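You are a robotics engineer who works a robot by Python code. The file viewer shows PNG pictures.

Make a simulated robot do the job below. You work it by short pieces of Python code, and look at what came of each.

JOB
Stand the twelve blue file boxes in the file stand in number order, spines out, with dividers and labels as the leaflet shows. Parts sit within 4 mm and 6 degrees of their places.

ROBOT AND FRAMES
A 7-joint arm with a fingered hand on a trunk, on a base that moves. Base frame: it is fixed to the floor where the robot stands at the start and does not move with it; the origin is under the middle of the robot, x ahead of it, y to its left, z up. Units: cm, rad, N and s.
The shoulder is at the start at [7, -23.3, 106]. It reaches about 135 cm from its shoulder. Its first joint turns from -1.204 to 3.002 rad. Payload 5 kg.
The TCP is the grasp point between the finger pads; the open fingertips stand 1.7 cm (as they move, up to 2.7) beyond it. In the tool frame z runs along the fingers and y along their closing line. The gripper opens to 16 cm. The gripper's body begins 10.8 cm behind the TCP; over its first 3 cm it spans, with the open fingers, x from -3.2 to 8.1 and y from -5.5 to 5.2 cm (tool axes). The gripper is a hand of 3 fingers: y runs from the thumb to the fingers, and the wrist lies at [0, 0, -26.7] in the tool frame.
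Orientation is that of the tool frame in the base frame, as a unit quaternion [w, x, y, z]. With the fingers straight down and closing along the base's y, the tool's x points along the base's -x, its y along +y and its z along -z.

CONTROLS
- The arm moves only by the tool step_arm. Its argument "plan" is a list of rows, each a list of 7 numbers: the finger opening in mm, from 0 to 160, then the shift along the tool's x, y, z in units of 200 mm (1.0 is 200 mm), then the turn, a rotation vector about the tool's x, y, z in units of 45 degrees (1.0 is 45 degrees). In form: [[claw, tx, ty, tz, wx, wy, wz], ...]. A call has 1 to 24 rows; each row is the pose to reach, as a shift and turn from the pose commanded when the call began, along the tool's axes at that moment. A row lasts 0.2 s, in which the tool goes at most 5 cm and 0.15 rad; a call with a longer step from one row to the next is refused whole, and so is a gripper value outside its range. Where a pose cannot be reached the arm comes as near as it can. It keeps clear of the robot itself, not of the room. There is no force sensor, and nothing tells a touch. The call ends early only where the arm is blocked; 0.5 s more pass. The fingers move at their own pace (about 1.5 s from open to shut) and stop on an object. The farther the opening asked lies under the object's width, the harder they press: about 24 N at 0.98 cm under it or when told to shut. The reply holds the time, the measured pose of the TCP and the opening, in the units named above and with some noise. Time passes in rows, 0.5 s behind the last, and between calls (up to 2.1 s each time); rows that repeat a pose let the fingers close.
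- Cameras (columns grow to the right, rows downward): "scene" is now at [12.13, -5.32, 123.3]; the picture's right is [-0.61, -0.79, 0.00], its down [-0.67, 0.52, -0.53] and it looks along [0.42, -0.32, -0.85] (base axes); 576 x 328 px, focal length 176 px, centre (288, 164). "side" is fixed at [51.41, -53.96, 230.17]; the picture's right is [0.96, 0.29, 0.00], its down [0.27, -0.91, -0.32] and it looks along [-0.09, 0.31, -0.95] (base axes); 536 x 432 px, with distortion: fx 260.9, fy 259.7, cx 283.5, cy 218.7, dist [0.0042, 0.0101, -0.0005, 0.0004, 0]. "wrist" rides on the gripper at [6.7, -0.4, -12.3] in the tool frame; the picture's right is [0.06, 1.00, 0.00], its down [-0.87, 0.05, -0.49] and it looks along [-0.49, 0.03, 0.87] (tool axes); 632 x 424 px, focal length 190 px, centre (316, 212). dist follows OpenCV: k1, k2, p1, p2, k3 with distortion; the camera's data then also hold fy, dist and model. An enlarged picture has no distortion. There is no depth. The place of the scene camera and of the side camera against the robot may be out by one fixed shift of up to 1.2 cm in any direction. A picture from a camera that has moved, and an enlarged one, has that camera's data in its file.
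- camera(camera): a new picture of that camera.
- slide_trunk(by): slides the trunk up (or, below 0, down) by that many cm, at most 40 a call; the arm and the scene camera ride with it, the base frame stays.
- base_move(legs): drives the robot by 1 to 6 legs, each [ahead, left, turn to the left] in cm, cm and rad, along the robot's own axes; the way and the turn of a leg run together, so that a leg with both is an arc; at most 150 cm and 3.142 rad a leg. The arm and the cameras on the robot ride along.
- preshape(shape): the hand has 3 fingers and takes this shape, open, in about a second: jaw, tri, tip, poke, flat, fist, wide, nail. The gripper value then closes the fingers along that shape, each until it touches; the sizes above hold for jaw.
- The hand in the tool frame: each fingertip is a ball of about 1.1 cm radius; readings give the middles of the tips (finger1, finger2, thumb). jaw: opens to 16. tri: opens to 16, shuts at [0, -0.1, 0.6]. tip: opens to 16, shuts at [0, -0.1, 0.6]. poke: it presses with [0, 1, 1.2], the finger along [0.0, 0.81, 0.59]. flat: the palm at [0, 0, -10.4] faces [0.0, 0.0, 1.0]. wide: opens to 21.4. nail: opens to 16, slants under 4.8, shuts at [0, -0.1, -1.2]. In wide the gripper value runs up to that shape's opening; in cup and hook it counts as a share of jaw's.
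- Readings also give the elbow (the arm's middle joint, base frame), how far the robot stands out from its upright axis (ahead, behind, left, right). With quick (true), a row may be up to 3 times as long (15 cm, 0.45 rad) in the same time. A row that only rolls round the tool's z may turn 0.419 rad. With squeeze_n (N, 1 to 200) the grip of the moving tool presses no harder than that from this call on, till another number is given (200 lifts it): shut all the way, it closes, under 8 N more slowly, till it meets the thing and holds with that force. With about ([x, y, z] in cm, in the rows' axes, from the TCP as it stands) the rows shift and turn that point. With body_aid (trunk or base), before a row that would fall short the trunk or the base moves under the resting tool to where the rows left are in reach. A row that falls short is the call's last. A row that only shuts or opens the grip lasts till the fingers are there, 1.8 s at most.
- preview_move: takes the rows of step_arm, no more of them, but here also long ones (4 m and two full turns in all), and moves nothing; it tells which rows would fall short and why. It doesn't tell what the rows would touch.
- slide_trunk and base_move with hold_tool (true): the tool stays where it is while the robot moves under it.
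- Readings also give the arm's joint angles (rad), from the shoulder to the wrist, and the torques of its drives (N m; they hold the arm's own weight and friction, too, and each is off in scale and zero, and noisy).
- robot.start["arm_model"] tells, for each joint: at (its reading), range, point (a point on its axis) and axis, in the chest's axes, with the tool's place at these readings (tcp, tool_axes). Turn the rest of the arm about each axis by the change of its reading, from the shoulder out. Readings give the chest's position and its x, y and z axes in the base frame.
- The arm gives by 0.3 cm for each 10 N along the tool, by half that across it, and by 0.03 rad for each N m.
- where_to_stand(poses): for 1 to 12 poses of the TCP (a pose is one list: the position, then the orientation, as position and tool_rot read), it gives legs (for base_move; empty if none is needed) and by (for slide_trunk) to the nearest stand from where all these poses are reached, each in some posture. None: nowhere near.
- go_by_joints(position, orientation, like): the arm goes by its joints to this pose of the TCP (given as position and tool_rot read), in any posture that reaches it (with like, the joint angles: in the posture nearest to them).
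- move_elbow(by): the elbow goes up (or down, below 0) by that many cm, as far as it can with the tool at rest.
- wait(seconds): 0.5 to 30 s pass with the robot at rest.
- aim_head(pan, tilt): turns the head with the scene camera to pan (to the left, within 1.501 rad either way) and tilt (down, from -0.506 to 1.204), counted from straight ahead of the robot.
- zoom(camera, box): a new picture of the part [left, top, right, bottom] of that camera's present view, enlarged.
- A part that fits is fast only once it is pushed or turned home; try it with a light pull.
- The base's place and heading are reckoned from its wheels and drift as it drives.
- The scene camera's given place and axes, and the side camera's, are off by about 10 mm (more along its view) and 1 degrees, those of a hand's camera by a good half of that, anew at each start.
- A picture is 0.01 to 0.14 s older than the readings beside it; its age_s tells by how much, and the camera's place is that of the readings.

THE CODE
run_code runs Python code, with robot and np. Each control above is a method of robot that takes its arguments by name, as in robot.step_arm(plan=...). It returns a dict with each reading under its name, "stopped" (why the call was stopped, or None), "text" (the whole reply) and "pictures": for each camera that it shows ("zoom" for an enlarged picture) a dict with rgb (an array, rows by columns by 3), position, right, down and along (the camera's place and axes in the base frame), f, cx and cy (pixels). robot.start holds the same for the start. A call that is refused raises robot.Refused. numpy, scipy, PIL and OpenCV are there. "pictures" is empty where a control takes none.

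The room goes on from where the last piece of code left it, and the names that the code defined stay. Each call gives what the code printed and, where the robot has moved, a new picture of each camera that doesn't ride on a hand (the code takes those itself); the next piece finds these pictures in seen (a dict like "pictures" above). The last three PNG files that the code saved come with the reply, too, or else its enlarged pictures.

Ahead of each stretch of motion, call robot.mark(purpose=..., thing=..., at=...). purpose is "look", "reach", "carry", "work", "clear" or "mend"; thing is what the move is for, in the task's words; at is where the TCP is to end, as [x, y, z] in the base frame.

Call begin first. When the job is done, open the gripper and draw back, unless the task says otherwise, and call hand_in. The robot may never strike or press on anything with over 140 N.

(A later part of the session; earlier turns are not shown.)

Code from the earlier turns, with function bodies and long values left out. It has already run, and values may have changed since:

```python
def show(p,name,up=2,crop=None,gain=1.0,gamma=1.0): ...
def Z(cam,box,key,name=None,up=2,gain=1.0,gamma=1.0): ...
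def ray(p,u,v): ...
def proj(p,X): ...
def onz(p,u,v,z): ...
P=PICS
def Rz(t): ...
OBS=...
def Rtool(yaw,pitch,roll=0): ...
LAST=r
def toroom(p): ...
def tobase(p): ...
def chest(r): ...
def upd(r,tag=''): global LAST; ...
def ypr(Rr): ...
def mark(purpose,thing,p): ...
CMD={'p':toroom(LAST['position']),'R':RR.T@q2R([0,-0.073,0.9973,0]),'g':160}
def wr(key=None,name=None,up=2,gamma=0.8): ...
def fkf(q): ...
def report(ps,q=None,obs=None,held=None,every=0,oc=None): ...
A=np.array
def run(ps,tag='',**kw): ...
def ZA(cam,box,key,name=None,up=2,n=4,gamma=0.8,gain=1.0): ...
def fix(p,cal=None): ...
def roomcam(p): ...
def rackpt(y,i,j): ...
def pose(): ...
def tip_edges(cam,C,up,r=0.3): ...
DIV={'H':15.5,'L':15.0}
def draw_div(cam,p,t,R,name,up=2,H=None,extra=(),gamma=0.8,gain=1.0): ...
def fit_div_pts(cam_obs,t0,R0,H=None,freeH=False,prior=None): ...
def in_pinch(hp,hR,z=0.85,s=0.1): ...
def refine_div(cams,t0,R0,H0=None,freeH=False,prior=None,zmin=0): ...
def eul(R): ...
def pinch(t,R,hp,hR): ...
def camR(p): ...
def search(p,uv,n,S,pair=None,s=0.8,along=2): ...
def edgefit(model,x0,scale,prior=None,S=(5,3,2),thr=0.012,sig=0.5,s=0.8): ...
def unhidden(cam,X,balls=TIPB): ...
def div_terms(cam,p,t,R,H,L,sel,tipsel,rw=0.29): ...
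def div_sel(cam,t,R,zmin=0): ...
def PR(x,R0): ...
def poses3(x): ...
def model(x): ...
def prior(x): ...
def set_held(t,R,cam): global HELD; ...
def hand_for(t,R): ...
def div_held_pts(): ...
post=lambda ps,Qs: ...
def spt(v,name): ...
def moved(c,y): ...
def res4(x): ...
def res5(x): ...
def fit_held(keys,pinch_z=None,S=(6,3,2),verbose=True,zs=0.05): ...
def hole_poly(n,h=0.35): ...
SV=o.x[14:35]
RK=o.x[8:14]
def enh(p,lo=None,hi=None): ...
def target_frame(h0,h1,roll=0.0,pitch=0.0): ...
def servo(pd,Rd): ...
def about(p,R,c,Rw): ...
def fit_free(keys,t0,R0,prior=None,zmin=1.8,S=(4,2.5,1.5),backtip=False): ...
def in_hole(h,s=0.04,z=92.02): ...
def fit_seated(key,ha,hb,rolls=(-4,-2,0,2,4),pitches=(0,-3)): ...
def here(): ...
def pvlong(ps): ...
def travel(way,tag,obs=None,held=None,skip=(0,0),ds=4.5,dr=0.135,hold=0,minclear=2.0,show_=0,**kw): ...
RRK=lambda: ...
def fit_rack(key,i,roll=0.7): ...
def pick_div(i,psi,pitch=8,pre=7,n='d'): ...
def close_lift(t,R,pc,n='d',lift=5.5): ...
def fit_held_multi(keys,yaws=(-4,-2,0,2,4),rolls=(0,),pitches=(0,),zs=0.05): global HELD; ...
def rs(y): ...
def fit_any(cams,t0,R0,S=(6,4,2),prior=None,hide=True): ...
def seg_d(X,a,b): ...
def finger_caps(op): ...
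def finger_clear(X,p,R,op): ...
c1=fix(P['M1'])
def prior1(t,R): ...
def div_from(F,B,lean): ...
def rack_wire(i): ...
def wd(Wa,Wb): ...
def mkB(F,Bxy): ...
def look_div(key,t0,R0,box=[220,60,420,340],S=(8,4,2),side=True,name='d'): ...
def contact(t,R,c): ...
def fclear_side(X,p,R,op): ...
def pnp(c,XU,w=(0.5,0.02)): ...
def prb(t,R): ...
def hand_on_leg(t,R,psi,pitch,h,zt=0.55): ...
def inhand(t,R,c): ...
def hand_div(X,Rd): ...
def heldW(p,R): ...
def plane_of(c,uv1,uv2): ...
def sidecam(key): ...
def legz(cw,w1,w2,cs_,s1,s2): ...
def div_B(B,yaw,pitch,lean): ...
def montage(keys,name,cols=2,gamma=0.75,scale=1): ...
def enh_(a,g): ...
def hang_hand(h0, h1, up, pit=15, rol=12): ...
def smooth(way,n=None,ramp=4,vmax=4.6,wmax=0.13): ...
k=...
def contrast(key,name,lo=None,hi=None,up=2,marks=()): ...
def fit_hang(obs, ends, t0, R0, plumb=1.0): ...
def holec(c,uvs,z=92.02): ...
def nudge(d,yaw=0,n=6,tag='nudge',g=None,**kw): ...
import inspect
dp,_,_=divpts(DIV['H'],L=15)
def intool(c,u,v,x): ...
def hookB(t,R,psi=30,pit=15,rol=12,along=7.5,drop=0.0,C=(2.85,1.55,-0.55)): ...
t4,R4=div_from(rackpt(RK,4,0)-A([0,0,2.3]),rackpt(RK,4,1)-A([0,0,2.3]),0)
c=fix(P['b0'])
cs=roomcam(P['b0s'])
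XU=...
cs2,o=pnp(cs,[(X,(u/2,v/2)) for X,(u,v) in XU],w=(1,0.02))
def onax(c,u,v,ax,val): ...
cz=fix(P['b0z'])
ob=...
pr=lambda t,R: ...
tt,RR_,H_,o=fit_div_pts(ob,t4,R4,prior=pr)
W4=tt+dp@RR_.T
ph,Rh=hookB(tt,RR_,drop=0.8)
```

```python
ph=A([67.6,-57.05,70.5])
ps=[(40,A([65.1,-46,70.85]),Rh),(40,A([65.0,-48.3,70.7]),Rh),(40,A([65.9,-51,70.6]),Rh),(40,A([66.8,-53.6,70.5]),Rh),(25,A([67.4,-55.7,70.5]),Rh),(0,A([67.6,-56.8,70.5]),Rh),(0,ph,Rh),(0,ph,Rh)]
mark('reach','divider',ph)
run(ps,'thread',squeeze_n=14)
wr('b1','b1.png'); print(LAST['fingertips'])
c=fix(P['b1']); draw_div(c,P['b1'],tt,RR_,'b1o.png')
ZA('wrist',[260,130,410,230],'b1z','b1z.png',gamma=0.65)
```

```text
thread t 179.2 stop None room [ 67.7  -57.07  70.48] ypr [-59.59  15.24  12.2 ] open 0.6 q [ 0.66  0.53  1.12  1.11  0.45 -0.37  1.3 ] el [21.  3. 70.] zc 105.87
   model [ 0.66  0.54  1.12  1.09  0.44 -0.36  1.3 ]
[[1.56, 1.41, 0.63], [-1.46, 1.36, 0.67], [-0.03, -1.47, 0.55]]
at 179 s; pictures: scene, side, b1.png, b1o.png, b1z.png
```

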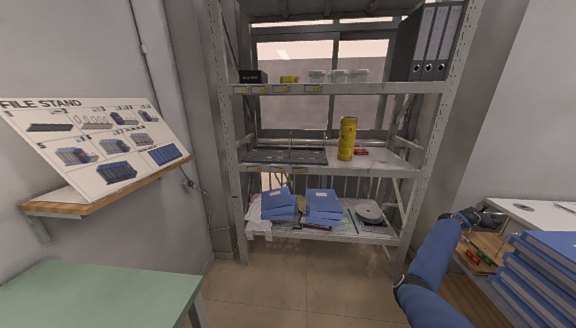

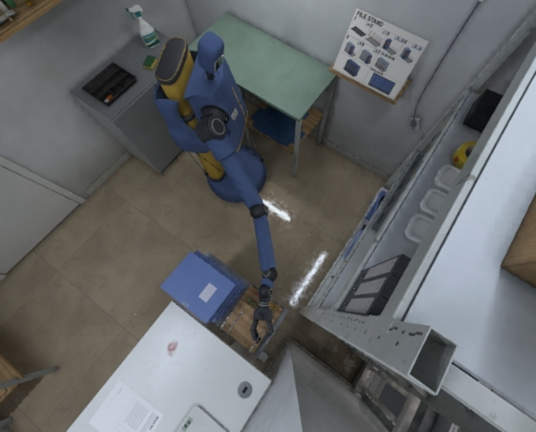

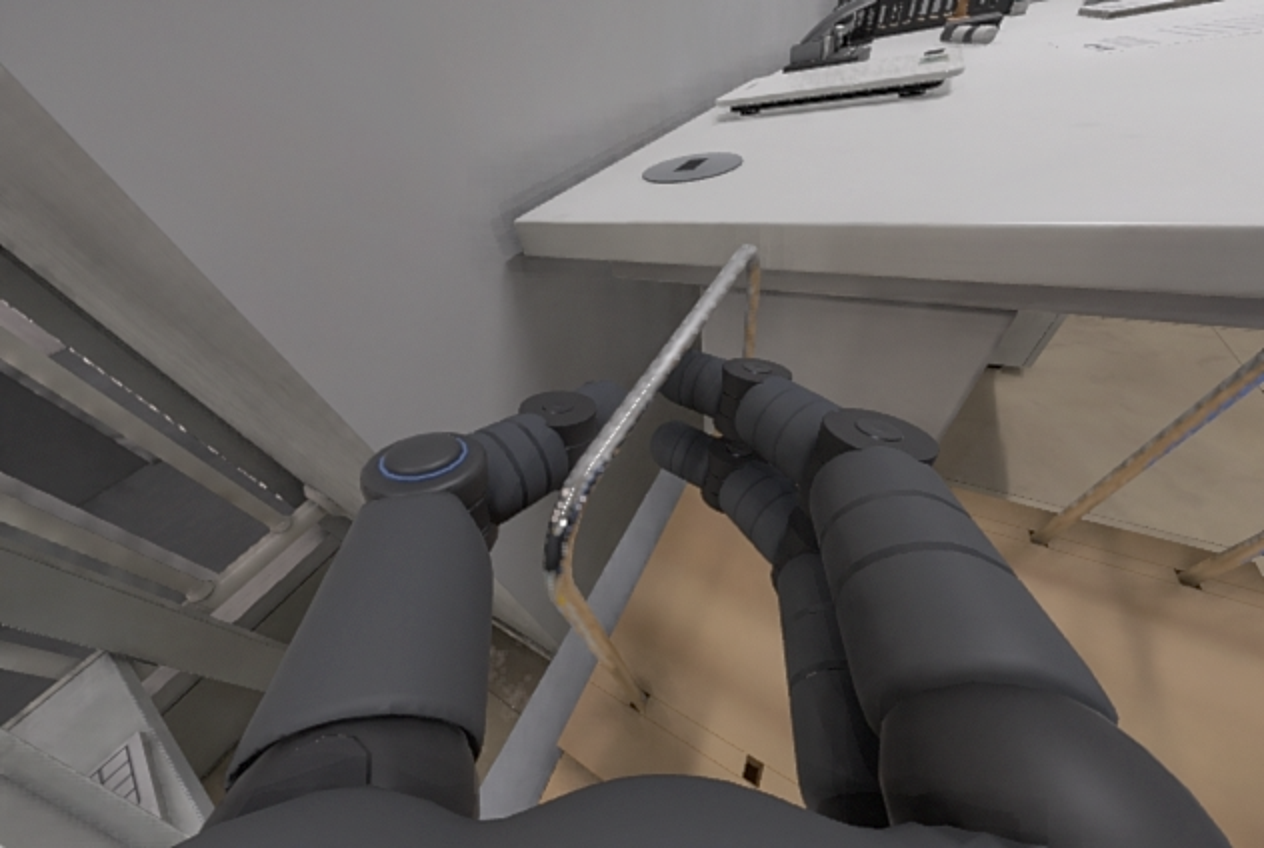

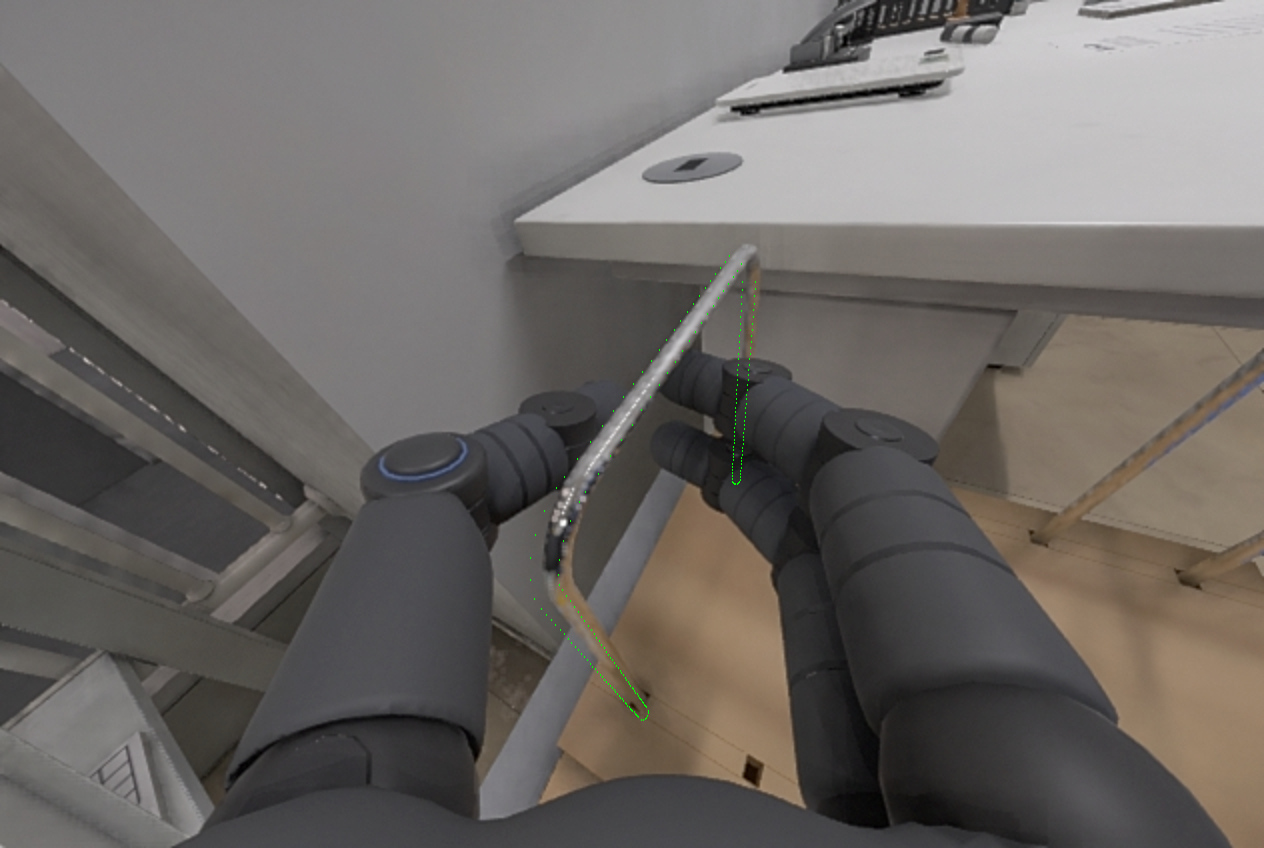

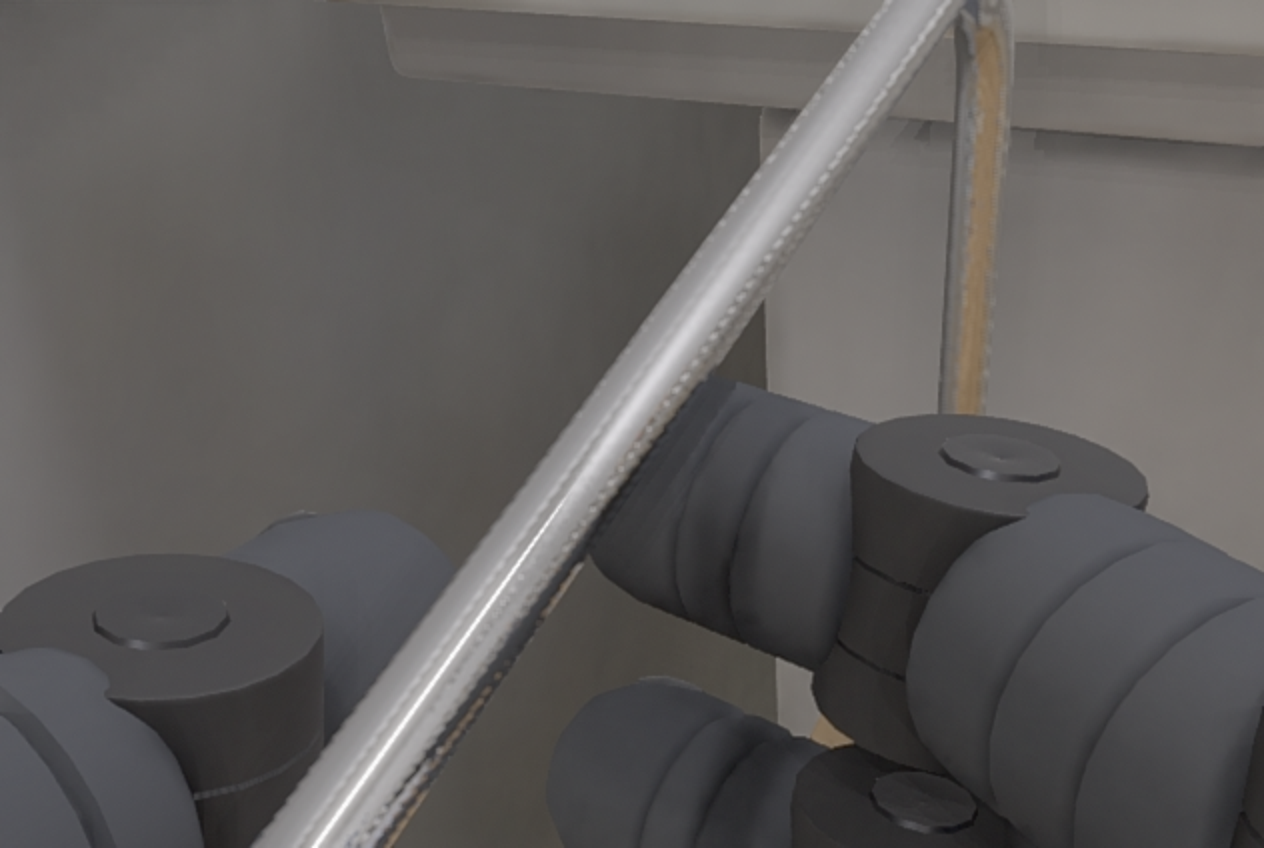

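```python
r=robot.camera(camera='wrist'); print(r.get('fingertips'),r.get('opening'),r['time_s'])
P['b2']=r['pictures']['wrist']; show(P['b2'],'b2.png',2,gamma=0.8)
c0=fix(P['b0']); c1=fix(P['b1']); c1z=fix(P['b1z'])
for X,uv in [(rackpt(RK,4,0),(640,701)),(rackpt(RK,3,0),(753,770)),(rackpt(RK,1,1),(1040,538)),(rackpt(RK,0,1),(1189,578))]: print((proj(c1,X)[0]*2).round(1),uv)
ob=[(c1z,2,900/2,35/2),(c1z,2,640/2,400/2),(c1z,2,340/2,810/2),(c1z,3,980/2,150/2),(c1z,3,964/2,400/2),(c1,0,578/2,615/2),(c1,0,612/2,662/2),(c1,0,634/2,694/2)]
pr=lambda t,R: np.r_[(t-t4)/A([0.15,0.15,0.2]),(t+R@A([15,0,0])-t4-R4@A([15,0,0]))/A([0.15,0.15,0.2])]
tb,Rb,H_,o=fit_div_pts(ob,t4,R4,prior=pr); print(tb-t4,eul(Rb),o.fun.round(1))
Xm=tb+Rb@A([7.5,0,16.7]); print('bar mid',Xm,'in tool',(Xm-c1['hp'])@c1['hR'])
Wb=tb+dp@Rb.T; Wl=(Wb-c1['hp'])@c1['hR']; k=np.argmin(abs(Wl[:40,0])); print('leg at thumb level',Wl[k])
```

```text
Traceback (most recent call last):
  File "code188", line 2, in <module>
    r=robot.camera(camera='wrist'); print(r.get('fingertips'),r.get('opening'),r['time_s'])
                                                                               ~^^^^^^^^^^
KeyError: 'time_s'
at 179 s; pictures: none, as the robot has not moved
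```

```python
P['b2']=r['pictures']['wrist']; show(P['b2'],'b2.png',2,gamma=0.8)
c0=fix(P['b0']); c1=fix(P['b1']); c1z=fix(P['b1z'])
for X,uv in [(rackpt(RK,4,0),(640,701)),(rackpt(RK,3,0),(753,770)),(rackpt(RK,1,1),(1040,538)),(rackpt(RK,0,1),(1189,578))]: print((proj(c1,X)[0]*2).round(1),uv)
ob=[(c1z,2,900/2,35/2),(c1z,2,640/2,400/2),(c1z,2,340/2,810/2),(c1z,3,980/2,150/2),(c1z,3,964/2,400/2),(c1,0,578/2,615/2),(c1,0,612/2,662/2),(c1,0,634/2,694/2)]
pr=lambda t,R: np.r_[(t-t4)/A([0.15,0.15,0.2]),(t+R@A([15,0,0])-t4-R4@A([15,0,0]))/A([0.15,0.15,0.2])]
tb,Rb,H_,o=fit_div_pts(ob,t4,R4,prior=pr); print(tb-t4,eul(Rb),o.fun.round(1))
Xm=tb+Rb@A([7.5,0,16.7]); print('bar mid',Xm,'in tool',(Xm-c1['hp'])@c1['hR'])
Wb=tb+dp@Rb.T; Wl=(Wb-c1['hp'])@c1['hR']; k=np.argmin(abs(Wl[:40,0])); print('leg at thumb level',Wl[k])
```

```text
[636.3 699.6] (640, 701)
[749.8 770.5] (753, 770)
[1035.7  538.1] (1040, 538)
[1185.   579.1] (1189, 578)
[-0.09 -0.03 -0.22] [-89.64  -0.17   0.17] [-0.1 -0.7  0.5  1.  -0.8  0.4 -0.6  0.1 -0.6 -0.2 -1.1 -0.7 -0.2 -0.9 -0.  -0.  -0.1  0.  -0.  -0.   0. ]
bar mid [ 65.89 -57.92  74.02] in tool [ 3.61  1.14 -1.03]
leg at thumb level [-1.65 -1.58 -6.5 ]
at 179 s; pictures: b2.png
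```

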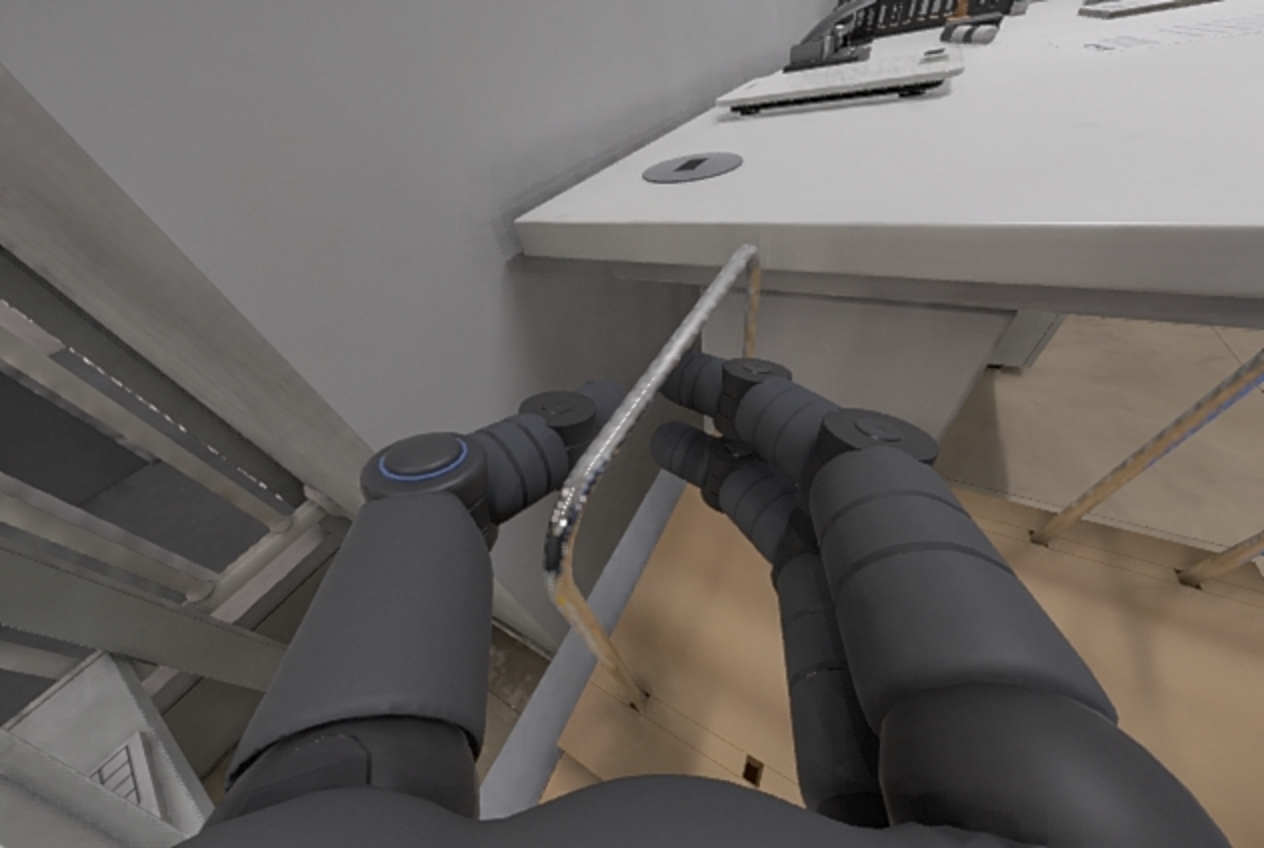

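```python
run([(0,CMD['p']+A([-0.05,0,0.2]),Rh)],'shut',squeeze_n=200)
print(LAST['fingertips'])
wr('b3','b3.png')
ZA('wrist',[260,130,410,230],'b3z','b3z.png',gamma=0.65)
```

```text
shut t 179.9 stop None room [ 67.61 -57.05  70.62] ypr [-59.36  15.21  12.23] open 0.0 q [ 0.66  0.53  1.12  1.11  0.45 -0.37  1.3 ] el [21.  3. 70.] zc 105.87
   model [ 0.66  0.53  1.12  1.1   0.44 -0.36  1.3 ]
[[1.49, 0.53, 0.47], [-1.55, 0.49, 0.41], [-0.01, -0.34, 0.31]]
at 180 s; pictures: scene, side, b3.png, b3z.png
```

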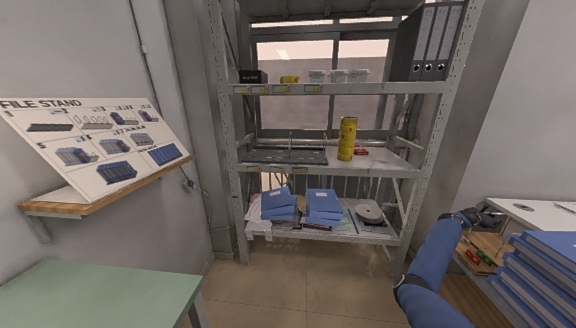

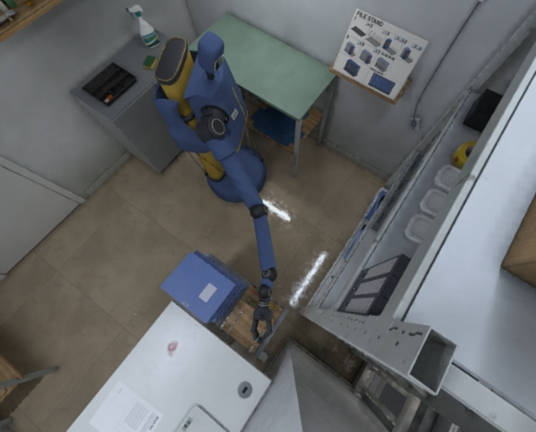

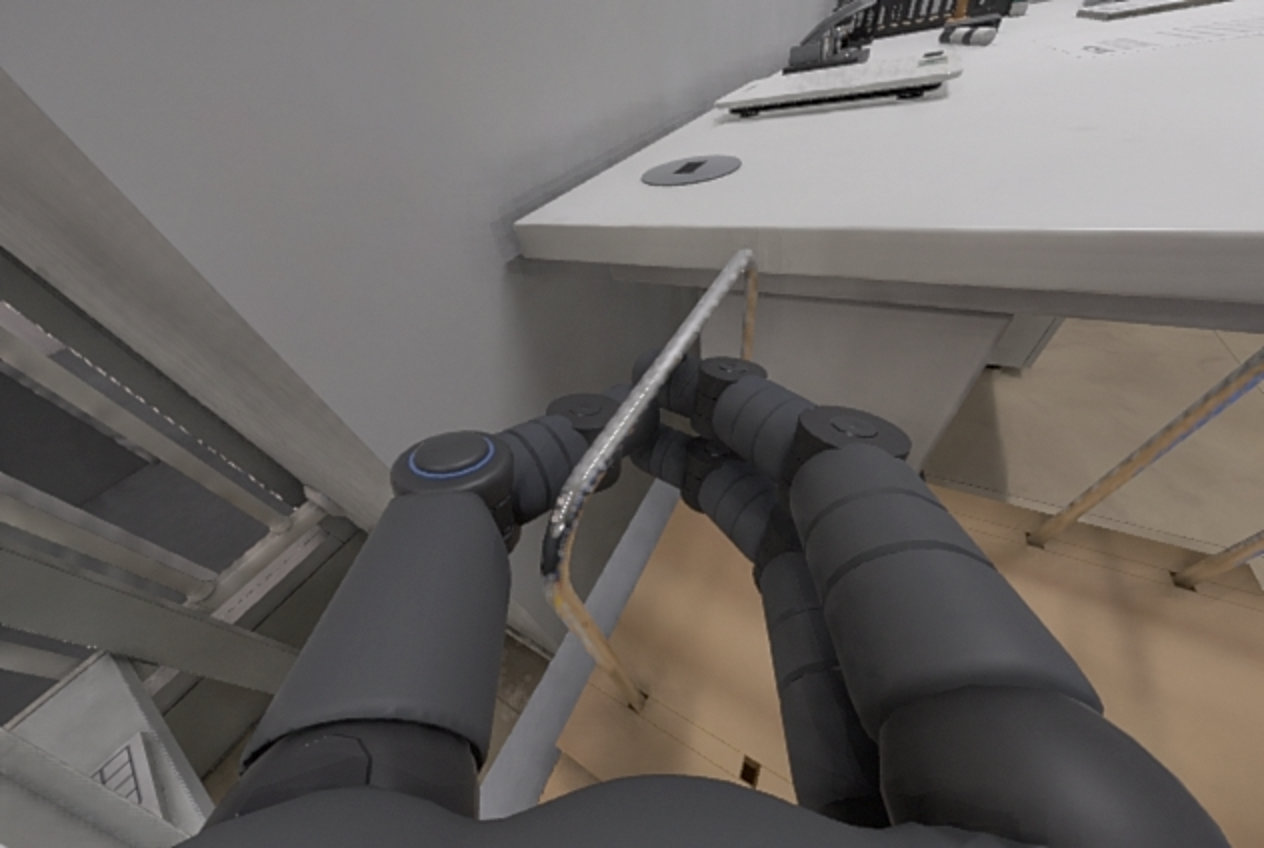

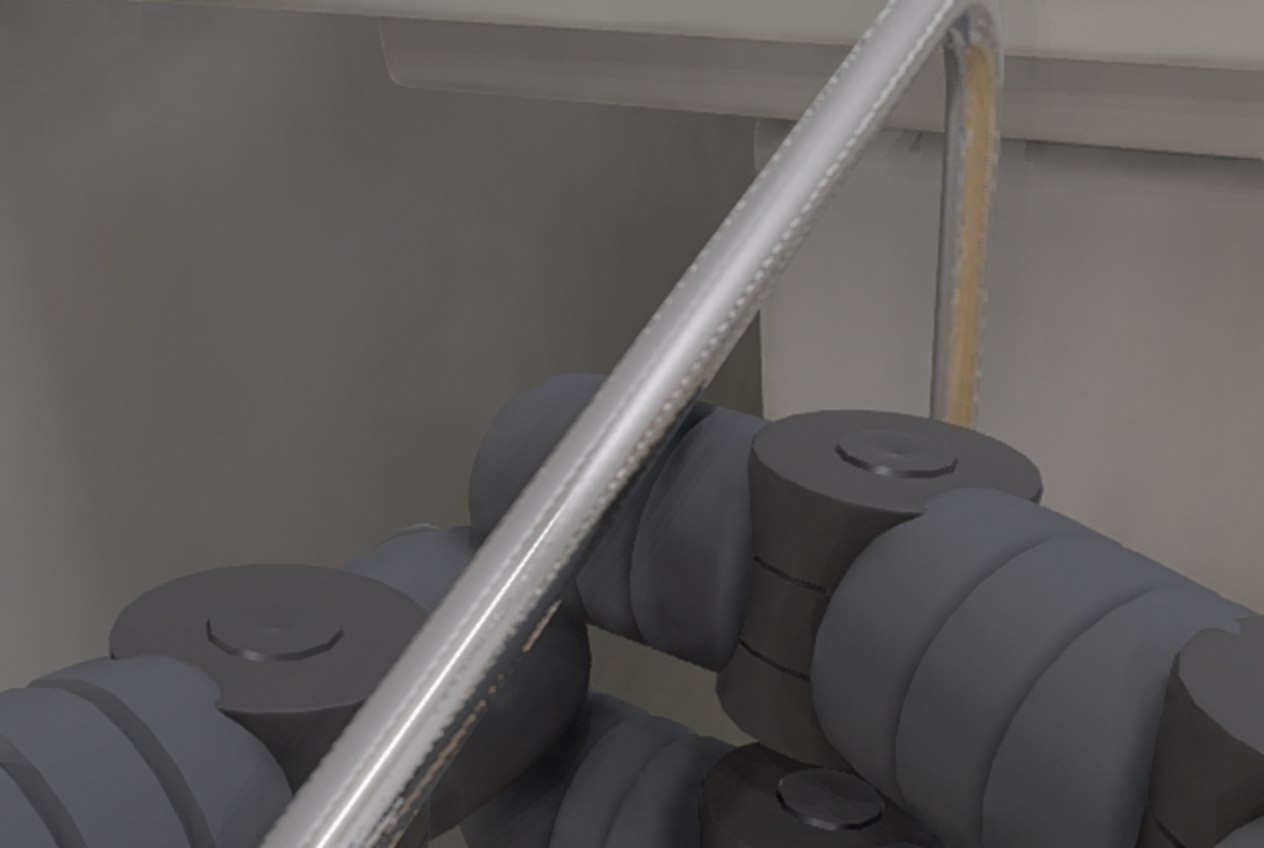

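```python
c3=fix(P['b3']); c3z=fix(P['b3z'])
ob=[(c3z,2,900/2,45/2),(c3z,2,640/2,410/2),(c3z,2,340/2,812/2),(c3z,3,972/2,170/2),(c3z,3,957/2,410/2),(c3,0,576/2,618/2),(c3,0,610/2,665/2),(c3,0,631/2,695/2)]
tb3,Rb3,H_,o=fit_div_pts(ob,t4,R4,prior=pr); print(tb3-t4,eul(Rb3),o.fun.round(1))
print('DIP',intool(c3,731,369,2.65))
def bearing(t,R,hp,hR,a=(1.49,0.5,0.45),b=(1.5,2.5,-1.3)):
    a=hp+hR@A(a); b=hp+hR@A(b); o=t+R@A([0,0,DIV['H']]); d=R[:,0]
    M=np.c_[d[:2],-(b-a)[:2]]; s=np.linalg.solve(M,(a-o)[:2])
    return s[0],s[1],(o+d*s[0])[2]-(a+(b-a)*s[1])[2]-1.35,np.degrees(np.arcsin((b-a)[2]/np.linalg.norm(b-a)))
print(bearing(tb3,Rb3,c3['hp'],c3['hR']))
print(bearing(tb,Rb,c3['hp'],c3['hR']))
c3p,o=pnp(c3,[(rackpt(RK,4,0),(637/2,703/2)),(rackpt(RK,3,0),(750.5/2,771/2)),(rackpt(RK,1,1),(1036/2,540/2)),(rackpt(RK,0,1),(1184/2,580.5/2))],w=(0.3,0.004)); print(o.x,o.fun.round(1))
print(bearing(t4,R4,c3p['hp'],c3p['hR']))
```

```text
[-0.01  0.05 -0.35] [-89.64   0.13   0.04] [-0.4 -1.3  1.   1.  -0.4  0.3 -0.4  0.  -0.1  0.3 -1.7 -0.1  0.3 -1.9 -0.   0.  -0.1  0.   0.  -0.   0. ]
DIP [ 2.65  2.51 -1.45]
(np.float64(7.512423247250893), np.float64(0.5119371490537037), np.float64(0.7246746082067914), np.float64(1.3547994138062518))
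(np.float64(7.498304945676384), np.float64(0.557636527718436), np.float64(0.8917428892584609), np.float64(1.3547994138062518))
[-0.01  0.03  0.11  0.    0.   -0.  ] [ 0.  -0.8  0.   0.7 -0.3 -0.2  0.1  0.1 -0.   0.1  0.4  0.   0.  -0.2]
(np.float64(7.491311120789094), np.float64(0.4959444375271117), np.float64(0.9776708288701399), np.float64(1.355235566053028))
at 180 s; pictures: none, as the robot has not moved
```

```python
g0,p0,R0=here()
zs=[0.4,0.9,1.5,2.2,2.9,3.6,4.4,5.3,6.2,6.9,7.3]
mark('carry','divider',p0+A([0,0,7.3]))
run([(0,p0+A([0,0,z]),R0) for z in zs],'lift')
wr('b4','b4.png')
ZA('wrist',[260,130,410,230],'b4z','b4z.png',gamma=0.65,n=1)
Z('side',[215,275,305,348],'b4s','b4s.png')
```

```text
lift t 182.6 stop None room [ 67.54 -57.13  77.96] ypr [-59.46  15.24  12.23] open 0.0 q [ 0.7   0.56  1.06  1.18  0.51 -0.47  1.24] el [22.  3. 72.] zc 105.83
   model [ 0.71  0.56  1.07  1.16  0.5  -0.45  1.24]
at 183 s; pictures: scene, side, b4.png, b4z.png, b4s.png
```

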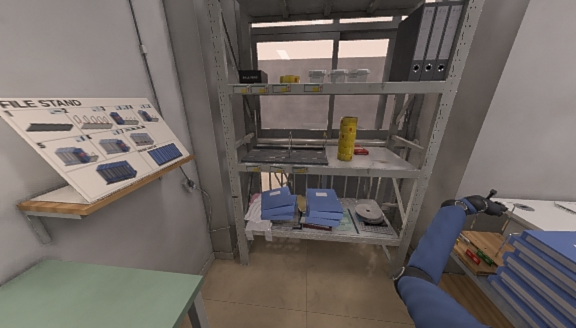

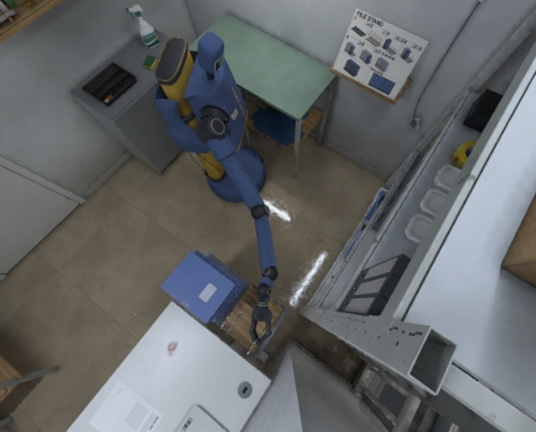

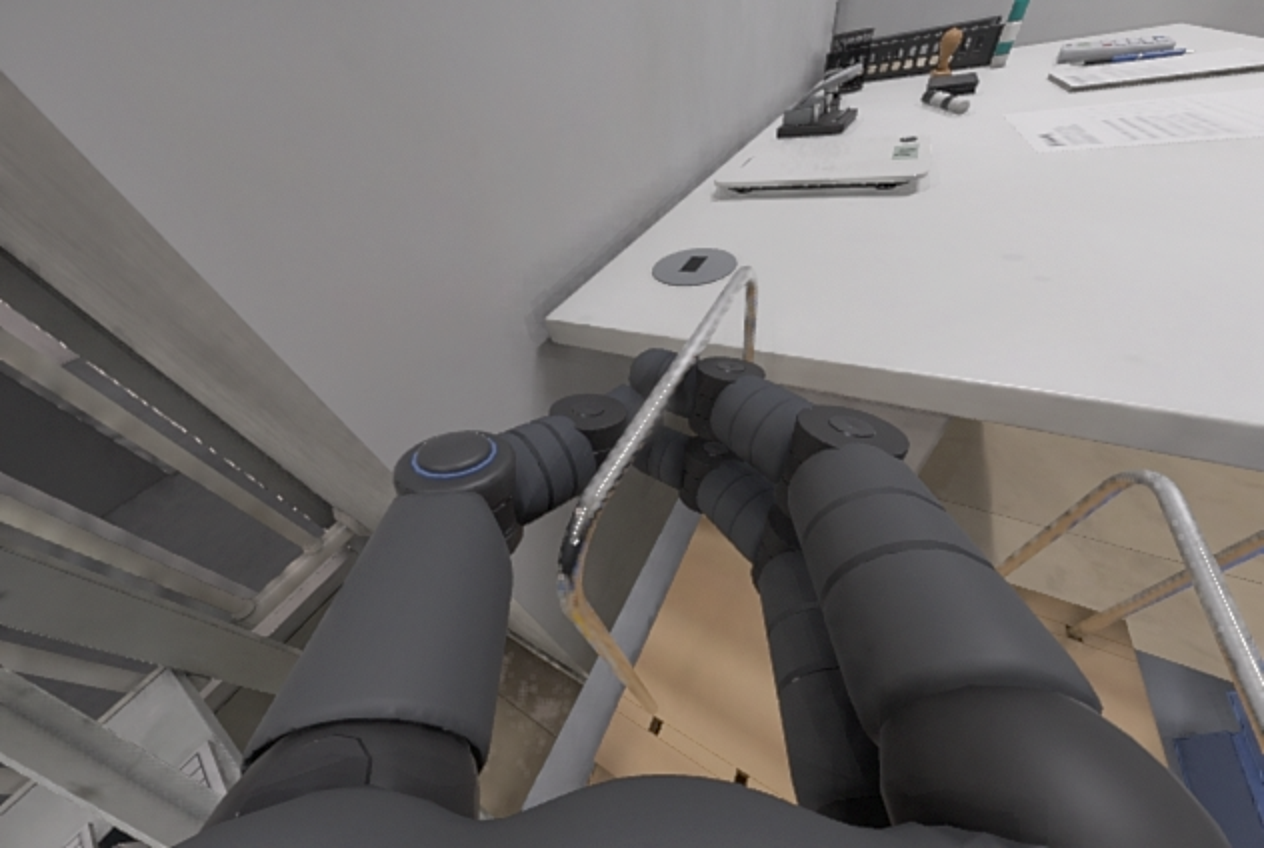

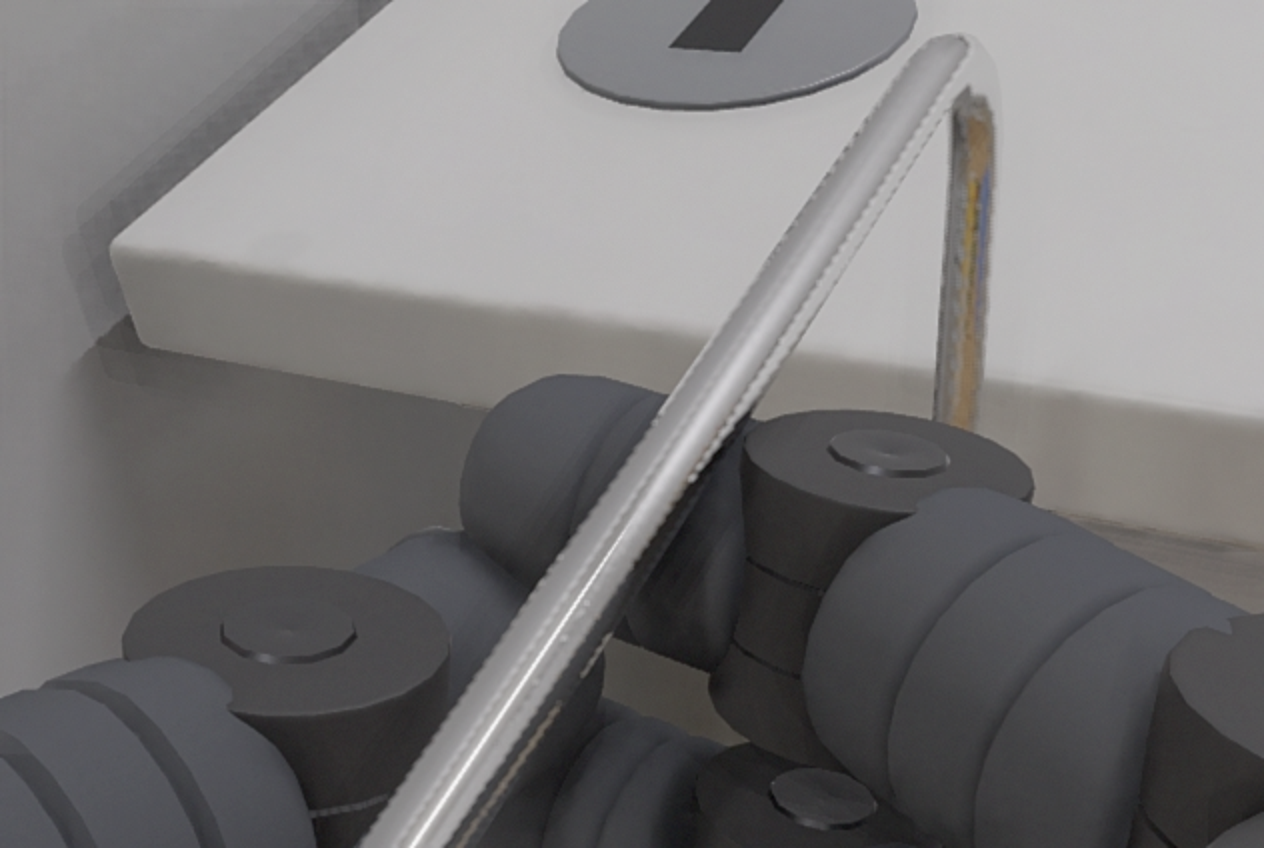

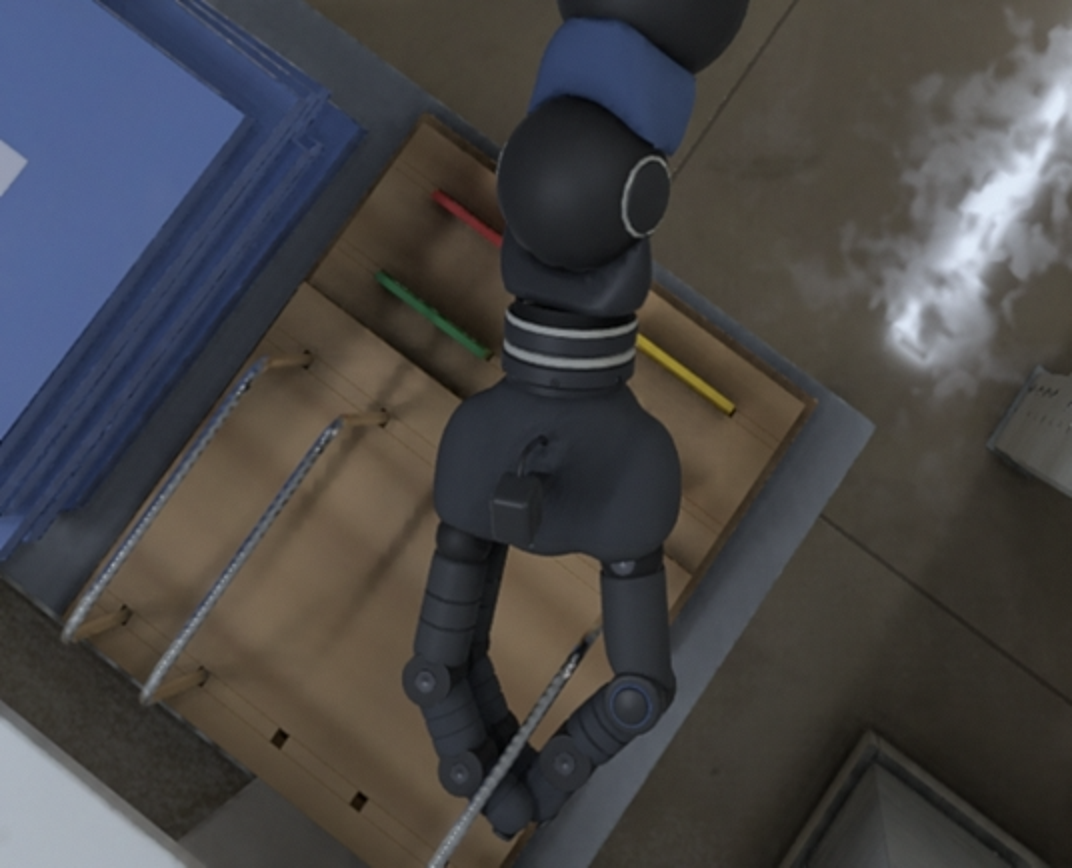

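```python
c4=fix(P['b4']); c4z=fix(P['b4z'])
tg=tb3+A([0,0,6.6]); 
ob=[(c4z,2,900,130),(c4z,2,700,420),(c4z,2,425,815),(c4z,3,972,180),(c4z,3,958,410),(c4,0,583,620),(c4,0,620,666)]
th,Rhg,o=fit_hang(ob,[(c4,'f',651,708)],tg,Rb3); print(th,eul(Rhg),o.fun.round(1))
print(bearing(th,Rhg,c4['hp'],c4['hR']))
HELD=((th-c4['hp'])@c4['hR'],c4['hR'].T@Rhg); print(HELD[0],HELD[0]+HELD[1]@A([7.5,0,16.7]))
held=HELD[0]+dp[::4]@HELD[1].T
g0,p0,R0=here()
F1h=spt(SV,'H10'); B1h=spt(SV,'H11')
R1h=Rtool(30.0,15,15)
barm=HELD[0]+HELD[1]@A([7.5,0,16.7])
p1=(F1h+B1h)/2+A([0,0,16.7+0.3+2.2])-R1h@barm; print(p1)
way=[(0,p0,R0),(0,A([65.5,-45,85]),Rtool(-57,15,14)),(0,A([64,-22,96]),Rtool(-45,15,15)),(0,A([66,8,105]),Rtool(-22,15,15)),(0,A([74,45,110]),Rtool(8,15,15)),(0,p1+A([-9,-9,1.5]),Rtool(25,15,15)),(0,p1,R1h)]
ps=smooth(way,ramp=6,vmax=4.4)
OBS2=dict(OBS); OBS2['rack']=([44,-66,57],[53,-49,75]); OBS2['d3']=([91,51,91],[107,52,108.2])
qe=report(ps,every=4,held=held,obs=OBS2)
```

```text
[ 65.85 -50.81  63.28] [-90.5   -0.79  -0.87] [ 0.2  0.1 -0.4  0.4 -0.6 -0.6  0.9  0.1  0.1  0.  -0.9 -0.1 -0.2 -0.2 -0.1  0.1 -0.1]
(np.float64(7.369952181709584), np.float64(0.4244315571069543), np.float64(-0.44989812886331615), np.float64(1.3329371332635371))
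[-15.84   1.55  -2.14] [ 2.39  1.22 -0.42]
[ 97.35  83.03 109.19]
rows 41 q_end [ 1.44 -0.06  0.07  0.48 -0.01 -0.6   1.77] minmarg [1.34 0.07 1.51 0.09 0.15 0.97 1.24] err 0.688 body 5.7 arm 6.1 stack hand 2.8 desk [0, 26]
    [ 67. -56.  78.] [-59.  15.  12.] [ 0.7   0.55  1.06  1.19  0.51 -0.47  1.24] [22.  3. 72.]
    [ 66. -48.  83.] [-58.  15.  14.] [ 0.71  0.44  0.99  1.42  0.63 -0.58  1.14] [22.  9. 69.]
    [ 64. -33.  91.] [-51.  15.  15.] [ 0.73  0.31  0.83  1.71  0.84 -0.75  0.92] [22. 17. 68.]
    [ 64. -17.  98.] [-41.  15.  15.] [ 0.8   0.19  0.65  1.9   1.08 -0.85  0.65] [23. 25. 70.]
    [ 65.  -0. 103.] [-28.  15.  15.] [ 0.9   0.06  0.51  1.99  1.26 -0.9   0.39] [23. 33. 74.]
    [ 67.  16. 107.] [-15.  15.  15.] [ 0.99 -0.1   0.42  1.98  1.31 -0.93  0.26] [22. 43. 78.]
    [ 71.  33. 109.] [-2. 15. 15.] [ 1.03 -0.22  0.35  1.87  1.23 -0.99  0.34] [19. 49. 80.]
    [ 75.  49. 110.] [10. 15. 15.] [ 1.05 -0.29  0.32  1.67  0.95 -1.03  0.61] [17. 53. 82.]
    [ 83.  65. 111.] [19. 15. 15.] [ 1.16 -0.34  0.39  1.35  0.61 -0.92  0.88] [17. 56. 88.]
    [ 92.  78. 110.] [27. 15. 15.] [ 1.37 -0.26  0.52  0.79  0.32 -0.69  1.1 ] [23. 54. 98.]
    [ 97.  83. 109.] [30. 15. 15.] [ 1.44 -0.06  0.07  0.48 -0.01 -0.6   1.77] [24. 52. 97.]
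at 183 s; pictures: none, as the robot has not moved
```

```python
print(LAST['stands out'],LAST['robot x, y, heading'],LAST['trunk travel left (down, up)'])
Z('side',[140,10,350,215],'b4t','b4t.png',gamma=0.7)
def oc_after(ahead,left,turn,dz=0):
    o,Rc=chest(LAST); x,y,h=LAST['robot x, y, heading']; b=A([x,y,0.])
    # straight-chord approximation
    d=Rz(h+turn/2)@A([ahead,left,0.])
    return b+d+Rz(turn)@(o-b)+A([0,0,dz]),Rz(turn)@Rc
for a,l,t in [(0,0,0),(0,0,0.3),(4,0,0.3),(6,0,0.25),(8,0,0.2)]:
    o,Rc=oc_after(a,l,t); sh=toroom(o+Rc@fkf(A(LAST['joint angles']))[2][1]); print(a,l,t,sh.round(1),[round(np.linalg.norm(A(w)-sh),1) for w in [(75,70,116),(74.6,74.1,114),(60,-34,79),(62,-40,88),(25,-13,84),(53,77,58),(50,78,108)]])
```

```text
[59.0, 28.0, 28.0, 132.3] [-23.94, 45.79, 0.146] [-44.9, 49.1]
0 0 0 [-20.   17.7 105.8] [np.float64(108.9), np.float64(110.5), np.float64(98.9), np.float64(101.8), np.float64(58.7), np.float64(105.5), np.float64(92.4)]
0 0 0.3 [-15.3  23.5 105.8] [np.float64(102.1), np.float64(103.5), np.float64(98.5), np.float64(101.6), np.float64(58.6), np.float64(99.0), np.float64(85.1)]
4 0 0.3 [-12.   25.8 105.8] [np.float64(98.1), np.float64(99.5), np.float64(97.4), np.float64(100.6), np.float64(57.9), np.float64(95.6), np.float64(81.1)]
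6 0 0.25 [-11.   25.8 105.8] [np.float64(97.2), np.float64(98.6), np.float64(96.6), np.float64(99.8), np.float64(57.2), np.float64(94.9), np.float64(80.3)]
8 0 0.2 [ -9.9  25.7 105.8] [np.float64(96.3), np.float64(97.7), np.float64(95.7), np.float64(99.0), np.float64(56.5), np.float64(94.2), np.float64(79.6)]
at 183 s; pictures: b4t.png
```

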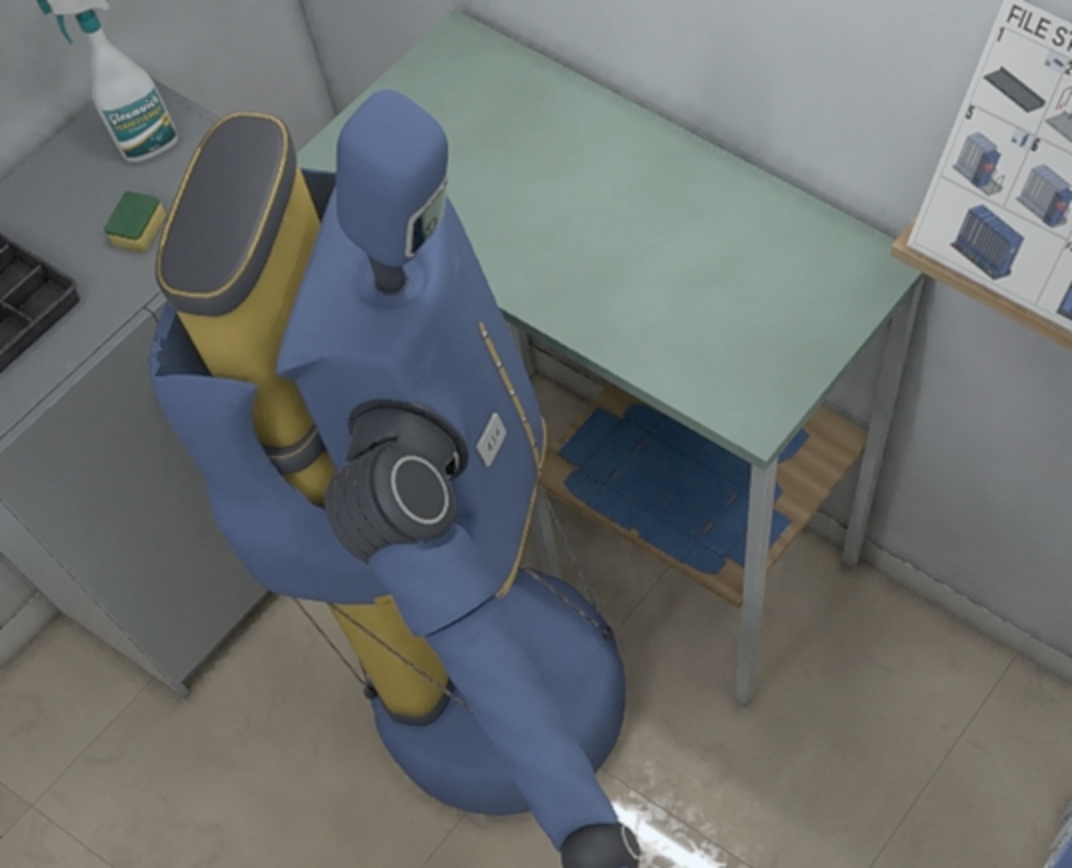

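```python
def basemove(a,l,t,tag='base',**kw):
    x,y,h=LAST['robot x, y, heading']; b0=A([x,y,0.])
    r=robot.base_move(legs=[[a,l,t]],**kw); upd(r,tag)
    x,y,h1=r['robot x, y, heading']; b1=A([x,y,0.])
    if not kw.get('hold_tool'):
        CMD['p']=toroom(b1+Rz(h1-h)@(tobase(CMD['p'])-b0)); CMD['R']=Rz(h1-h)@CMD['R']
    print('base',toroom(b1),np.degrees(h1)+18,'cmd',CMD['p'],ypr(CMD['R'])); return r
g0,p0,R0=here()
way=[(0,p0,R0),(0,A([65.5,-45,85]),Rtool(-57,15,14)),(0,A([63,-22,98]),Rtool(-42,15,15)),(0,A([61,5,109.5]),Rtool(-17,15,15))]
ps=smooth(way,ramp=6,vmax=4.4)
qe=report(ps,every=4,held=held,obs=OBS2)
oc=oc_after(5,0,0.3)
way2=[(0,A([69.9,38.2,109.5]),Rtool(0,15,15)),(0,p1+A([-11,-13,1.0]),Rtool(22,15,15)),(0,p1,R1h)]
report(smooth(way2,ramp=6),q=qe,every=3,held=held,obs=OBS2,oc=oc)
```

```text
rows 21 q_end [ 1.18 -0.11  0.66  2.11  1.45 -0.96 -0.21] minmarg [1.78 0.29 1.51 0.4  0.01 0.98 1.77] err 0.007 body 9.3 arm 6.1 stack hand 2.8 desk [0, 26]
    [ 67. -56.  78.] [-59.  15.  12.] [ 0.7   0.55  1.06  1.19  0.51 -0.47  1.24] [22.  3. 72.]
    [ 66. -48.  83.] [-58.  15.  14.] [ 0.71  0.44  0.98  1.42  0.63 -0.58  1.14] [22.  9. 69.]
    [ 64. -33.  92.] [-49.  15.  15.] [ 0.73  0.32  0.83  1.73  0.83 -0.8   0.91] [22. 16. 68.]
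    [ 63. -17. 100.] [-38.  15.  15.] [ 0.82  0.23  0.65  1.94  1.13 -0.96  0.56] [24. 23. 71.]
    [ 61.  -2. 107.] [-23.  15.  15.] [ 1.02  0.07  0.57  2.07  1.46 -1.02  0.03] [27. 34. 79.]
    [ 61.   5. 110.] [-17.  15.  15.] [ 1.18 -0.11  0.66  2.11  1.45 -0.96 -0.21] [26. 45. 87.]
rows 17 q_end [ 1.39 -0.11  0.87  1.02  0.41 -0.78  0.7 ] minmarg [1.57 0.19 1.7  0.41 0.05 1.02 2.3 ] err 0.013 body 7.9 arm 10.7 postL hand 3.1 mid [16, 8]
    [ 70.  39. 110.] [ 0. 15. 15.] [ 1.19 -0.13  0.67  2.1   1.42 -0.95 -0.19] [24. 66. 87.]
    [ 73.  45. 110.] [ 4. 15. 15.] [ 1.19 -0.18  0.67  2.02  1.31 -0.96 -0.07] [22. 68. 88.]
    [ 78.  56. 110.] [12. 15. 15.] [ 1.17 -0.21  0.65  1.84  1.08 -0.99  0.2 ] [20. 69. 87.]
    [ 85.  68. 110.] [20. 15. 15.] [ 1.22 -0.21  0.7   1.59  0.78 -0.97  0.46] [20. 70. 90.]
    [ 92.  78. 110.] [27. 15. 15.] [ 1.32 -0.17  0.81  1.28  0.53 -0.88  0.62] [23. 69. 94.]
    [ 97.  83. 109.] [30. 15. 15.] [ 1.38 -0.12  0.86  1.05  0.42 -0.79  0.69] [27. 67. 98.]
at 183 s; pictures: none, as the robot has not moved
```

```python
way=[(0,p0,R0),(0,A([65.3,-46,85]),Rtool(-57,15,14)),(0,A([62,-30,96]),Rtool(-50,15,15)),(0,A([57.5,-12,106]),Rtool(-40,15,15))]
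ps=smooth(way,ramp=6,vmax=4.4)
qe=report(ps,every=4,held=held,obs=OBS2)
b0=toroom(A(LAST['robot x, y, heading'][:2]+[0.])); pm=b0+Rz(0.3)@(ps[-1][1]-b0)+Rz(np.radians(26.4)+0.15)@A([5,0,0]); print(pm)
way2=[(0,pm,Rz(0.3)@ps[-1][2]),(0,A([76,46,110]),Rtool(0,15,15)),(0,p1+A([-9,-11,1.0]),Rtool(22,15,15)),(0,p1,R1h)]
report(smooth(way2,ramp=6),q=qe,every=3,held=held,obs=OBS2,oc=oc)
```

```text
rows 18 q_end [ 0.98  0.12  0.6   2.06  1.36 -0.81  0.2 ] minmarg [1.85 0.53 1.51 0.45 0.1  1.16 1.77] err 0.005 body 11.1 arm 6.1 stack hand 2.8 desk [0, 26]
    [ 67. -56.  78.] [-59.  15.  12.] [ 0.7   0.55  1.06  1.19  0.51 -0.47  1.24] [22.  3. 72.]
    [ 66. -48.  83.] [-58.  15.  14.] [ 0.71  0.45  0.99  1.42  0.62 -0.59  1.14] [22.  8. 69.]
    [ 63. -35.  93.] [-52.  15.  15.] [ 0.74  0.34  0.84  1.71  0.86 -0.76  0.9 ] [23. 15. 69.]
    [ 60. -21. 101.] [-45.  15.  15.] [ 0.84  0.25  0.65  1.94  1.21 -0.85  0.51] [25. 22. 72.]
    [ 58. -13. 106.] [-40.  15.  15.] [ 0.96  0.14  0.6   2.05  1.36 -0.82  0.22] [27. 29. 77.]
[ 71.61  20.92 106.  ]
rows 21 q_end [ 1.36 -0.08  0.79  1.03  0.38 -0.8   0.79] minmarg [1.61 0.24 1.78 0.45 0.11 1.04 2.21] err 0.014 body 8.3 arm 10.7 postL hand 2.8 mid [4, 26]
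    [ 72.  22. 106.] [-22.  15.  15.] [ 0.99  0.11  0.61  2.06  1.35 -0.8   0.19] [29. 54. 78.]
    [ 72.  28. 108.] [-17.  15.  15.] [ 1.05  0.03  0.6   2.06  1.34 -0.81  0.14] [28. 58. 80.]
    [ 74.  40. 110.] [-6. 15. 15.] [ 1.1  -0.07  0.57  1.98  1.29 -0.86  0.14] [25. 63. 83.]
    [ 78.  52. 110.] [ 5. 15. 15.] [ 1.11 -0.13  0.55  1.85  1.16 -0.93  0.28] [22. 66. 84.]
    [ 84.  64. 110.] [15. 15. 15.] [ 1.15 -0.15  0.58  1.64  0.88 -0.97  0.51] [22. 67. 86.]
    [ 90.  75. 110.] [24. 15. 15.] [ 1.25 -0.15  0.69  1.37  0.58 -0.93  0.69] [23. 68. 91.]
    [ 96.  81. 109.] [29. 15. 15.] [ 1.33 -0.1   0.77  1.11  0.42 -0.84  0.78] [26. 67. 95.]
at 183 s; pictures: none, as the robot has not moved
```

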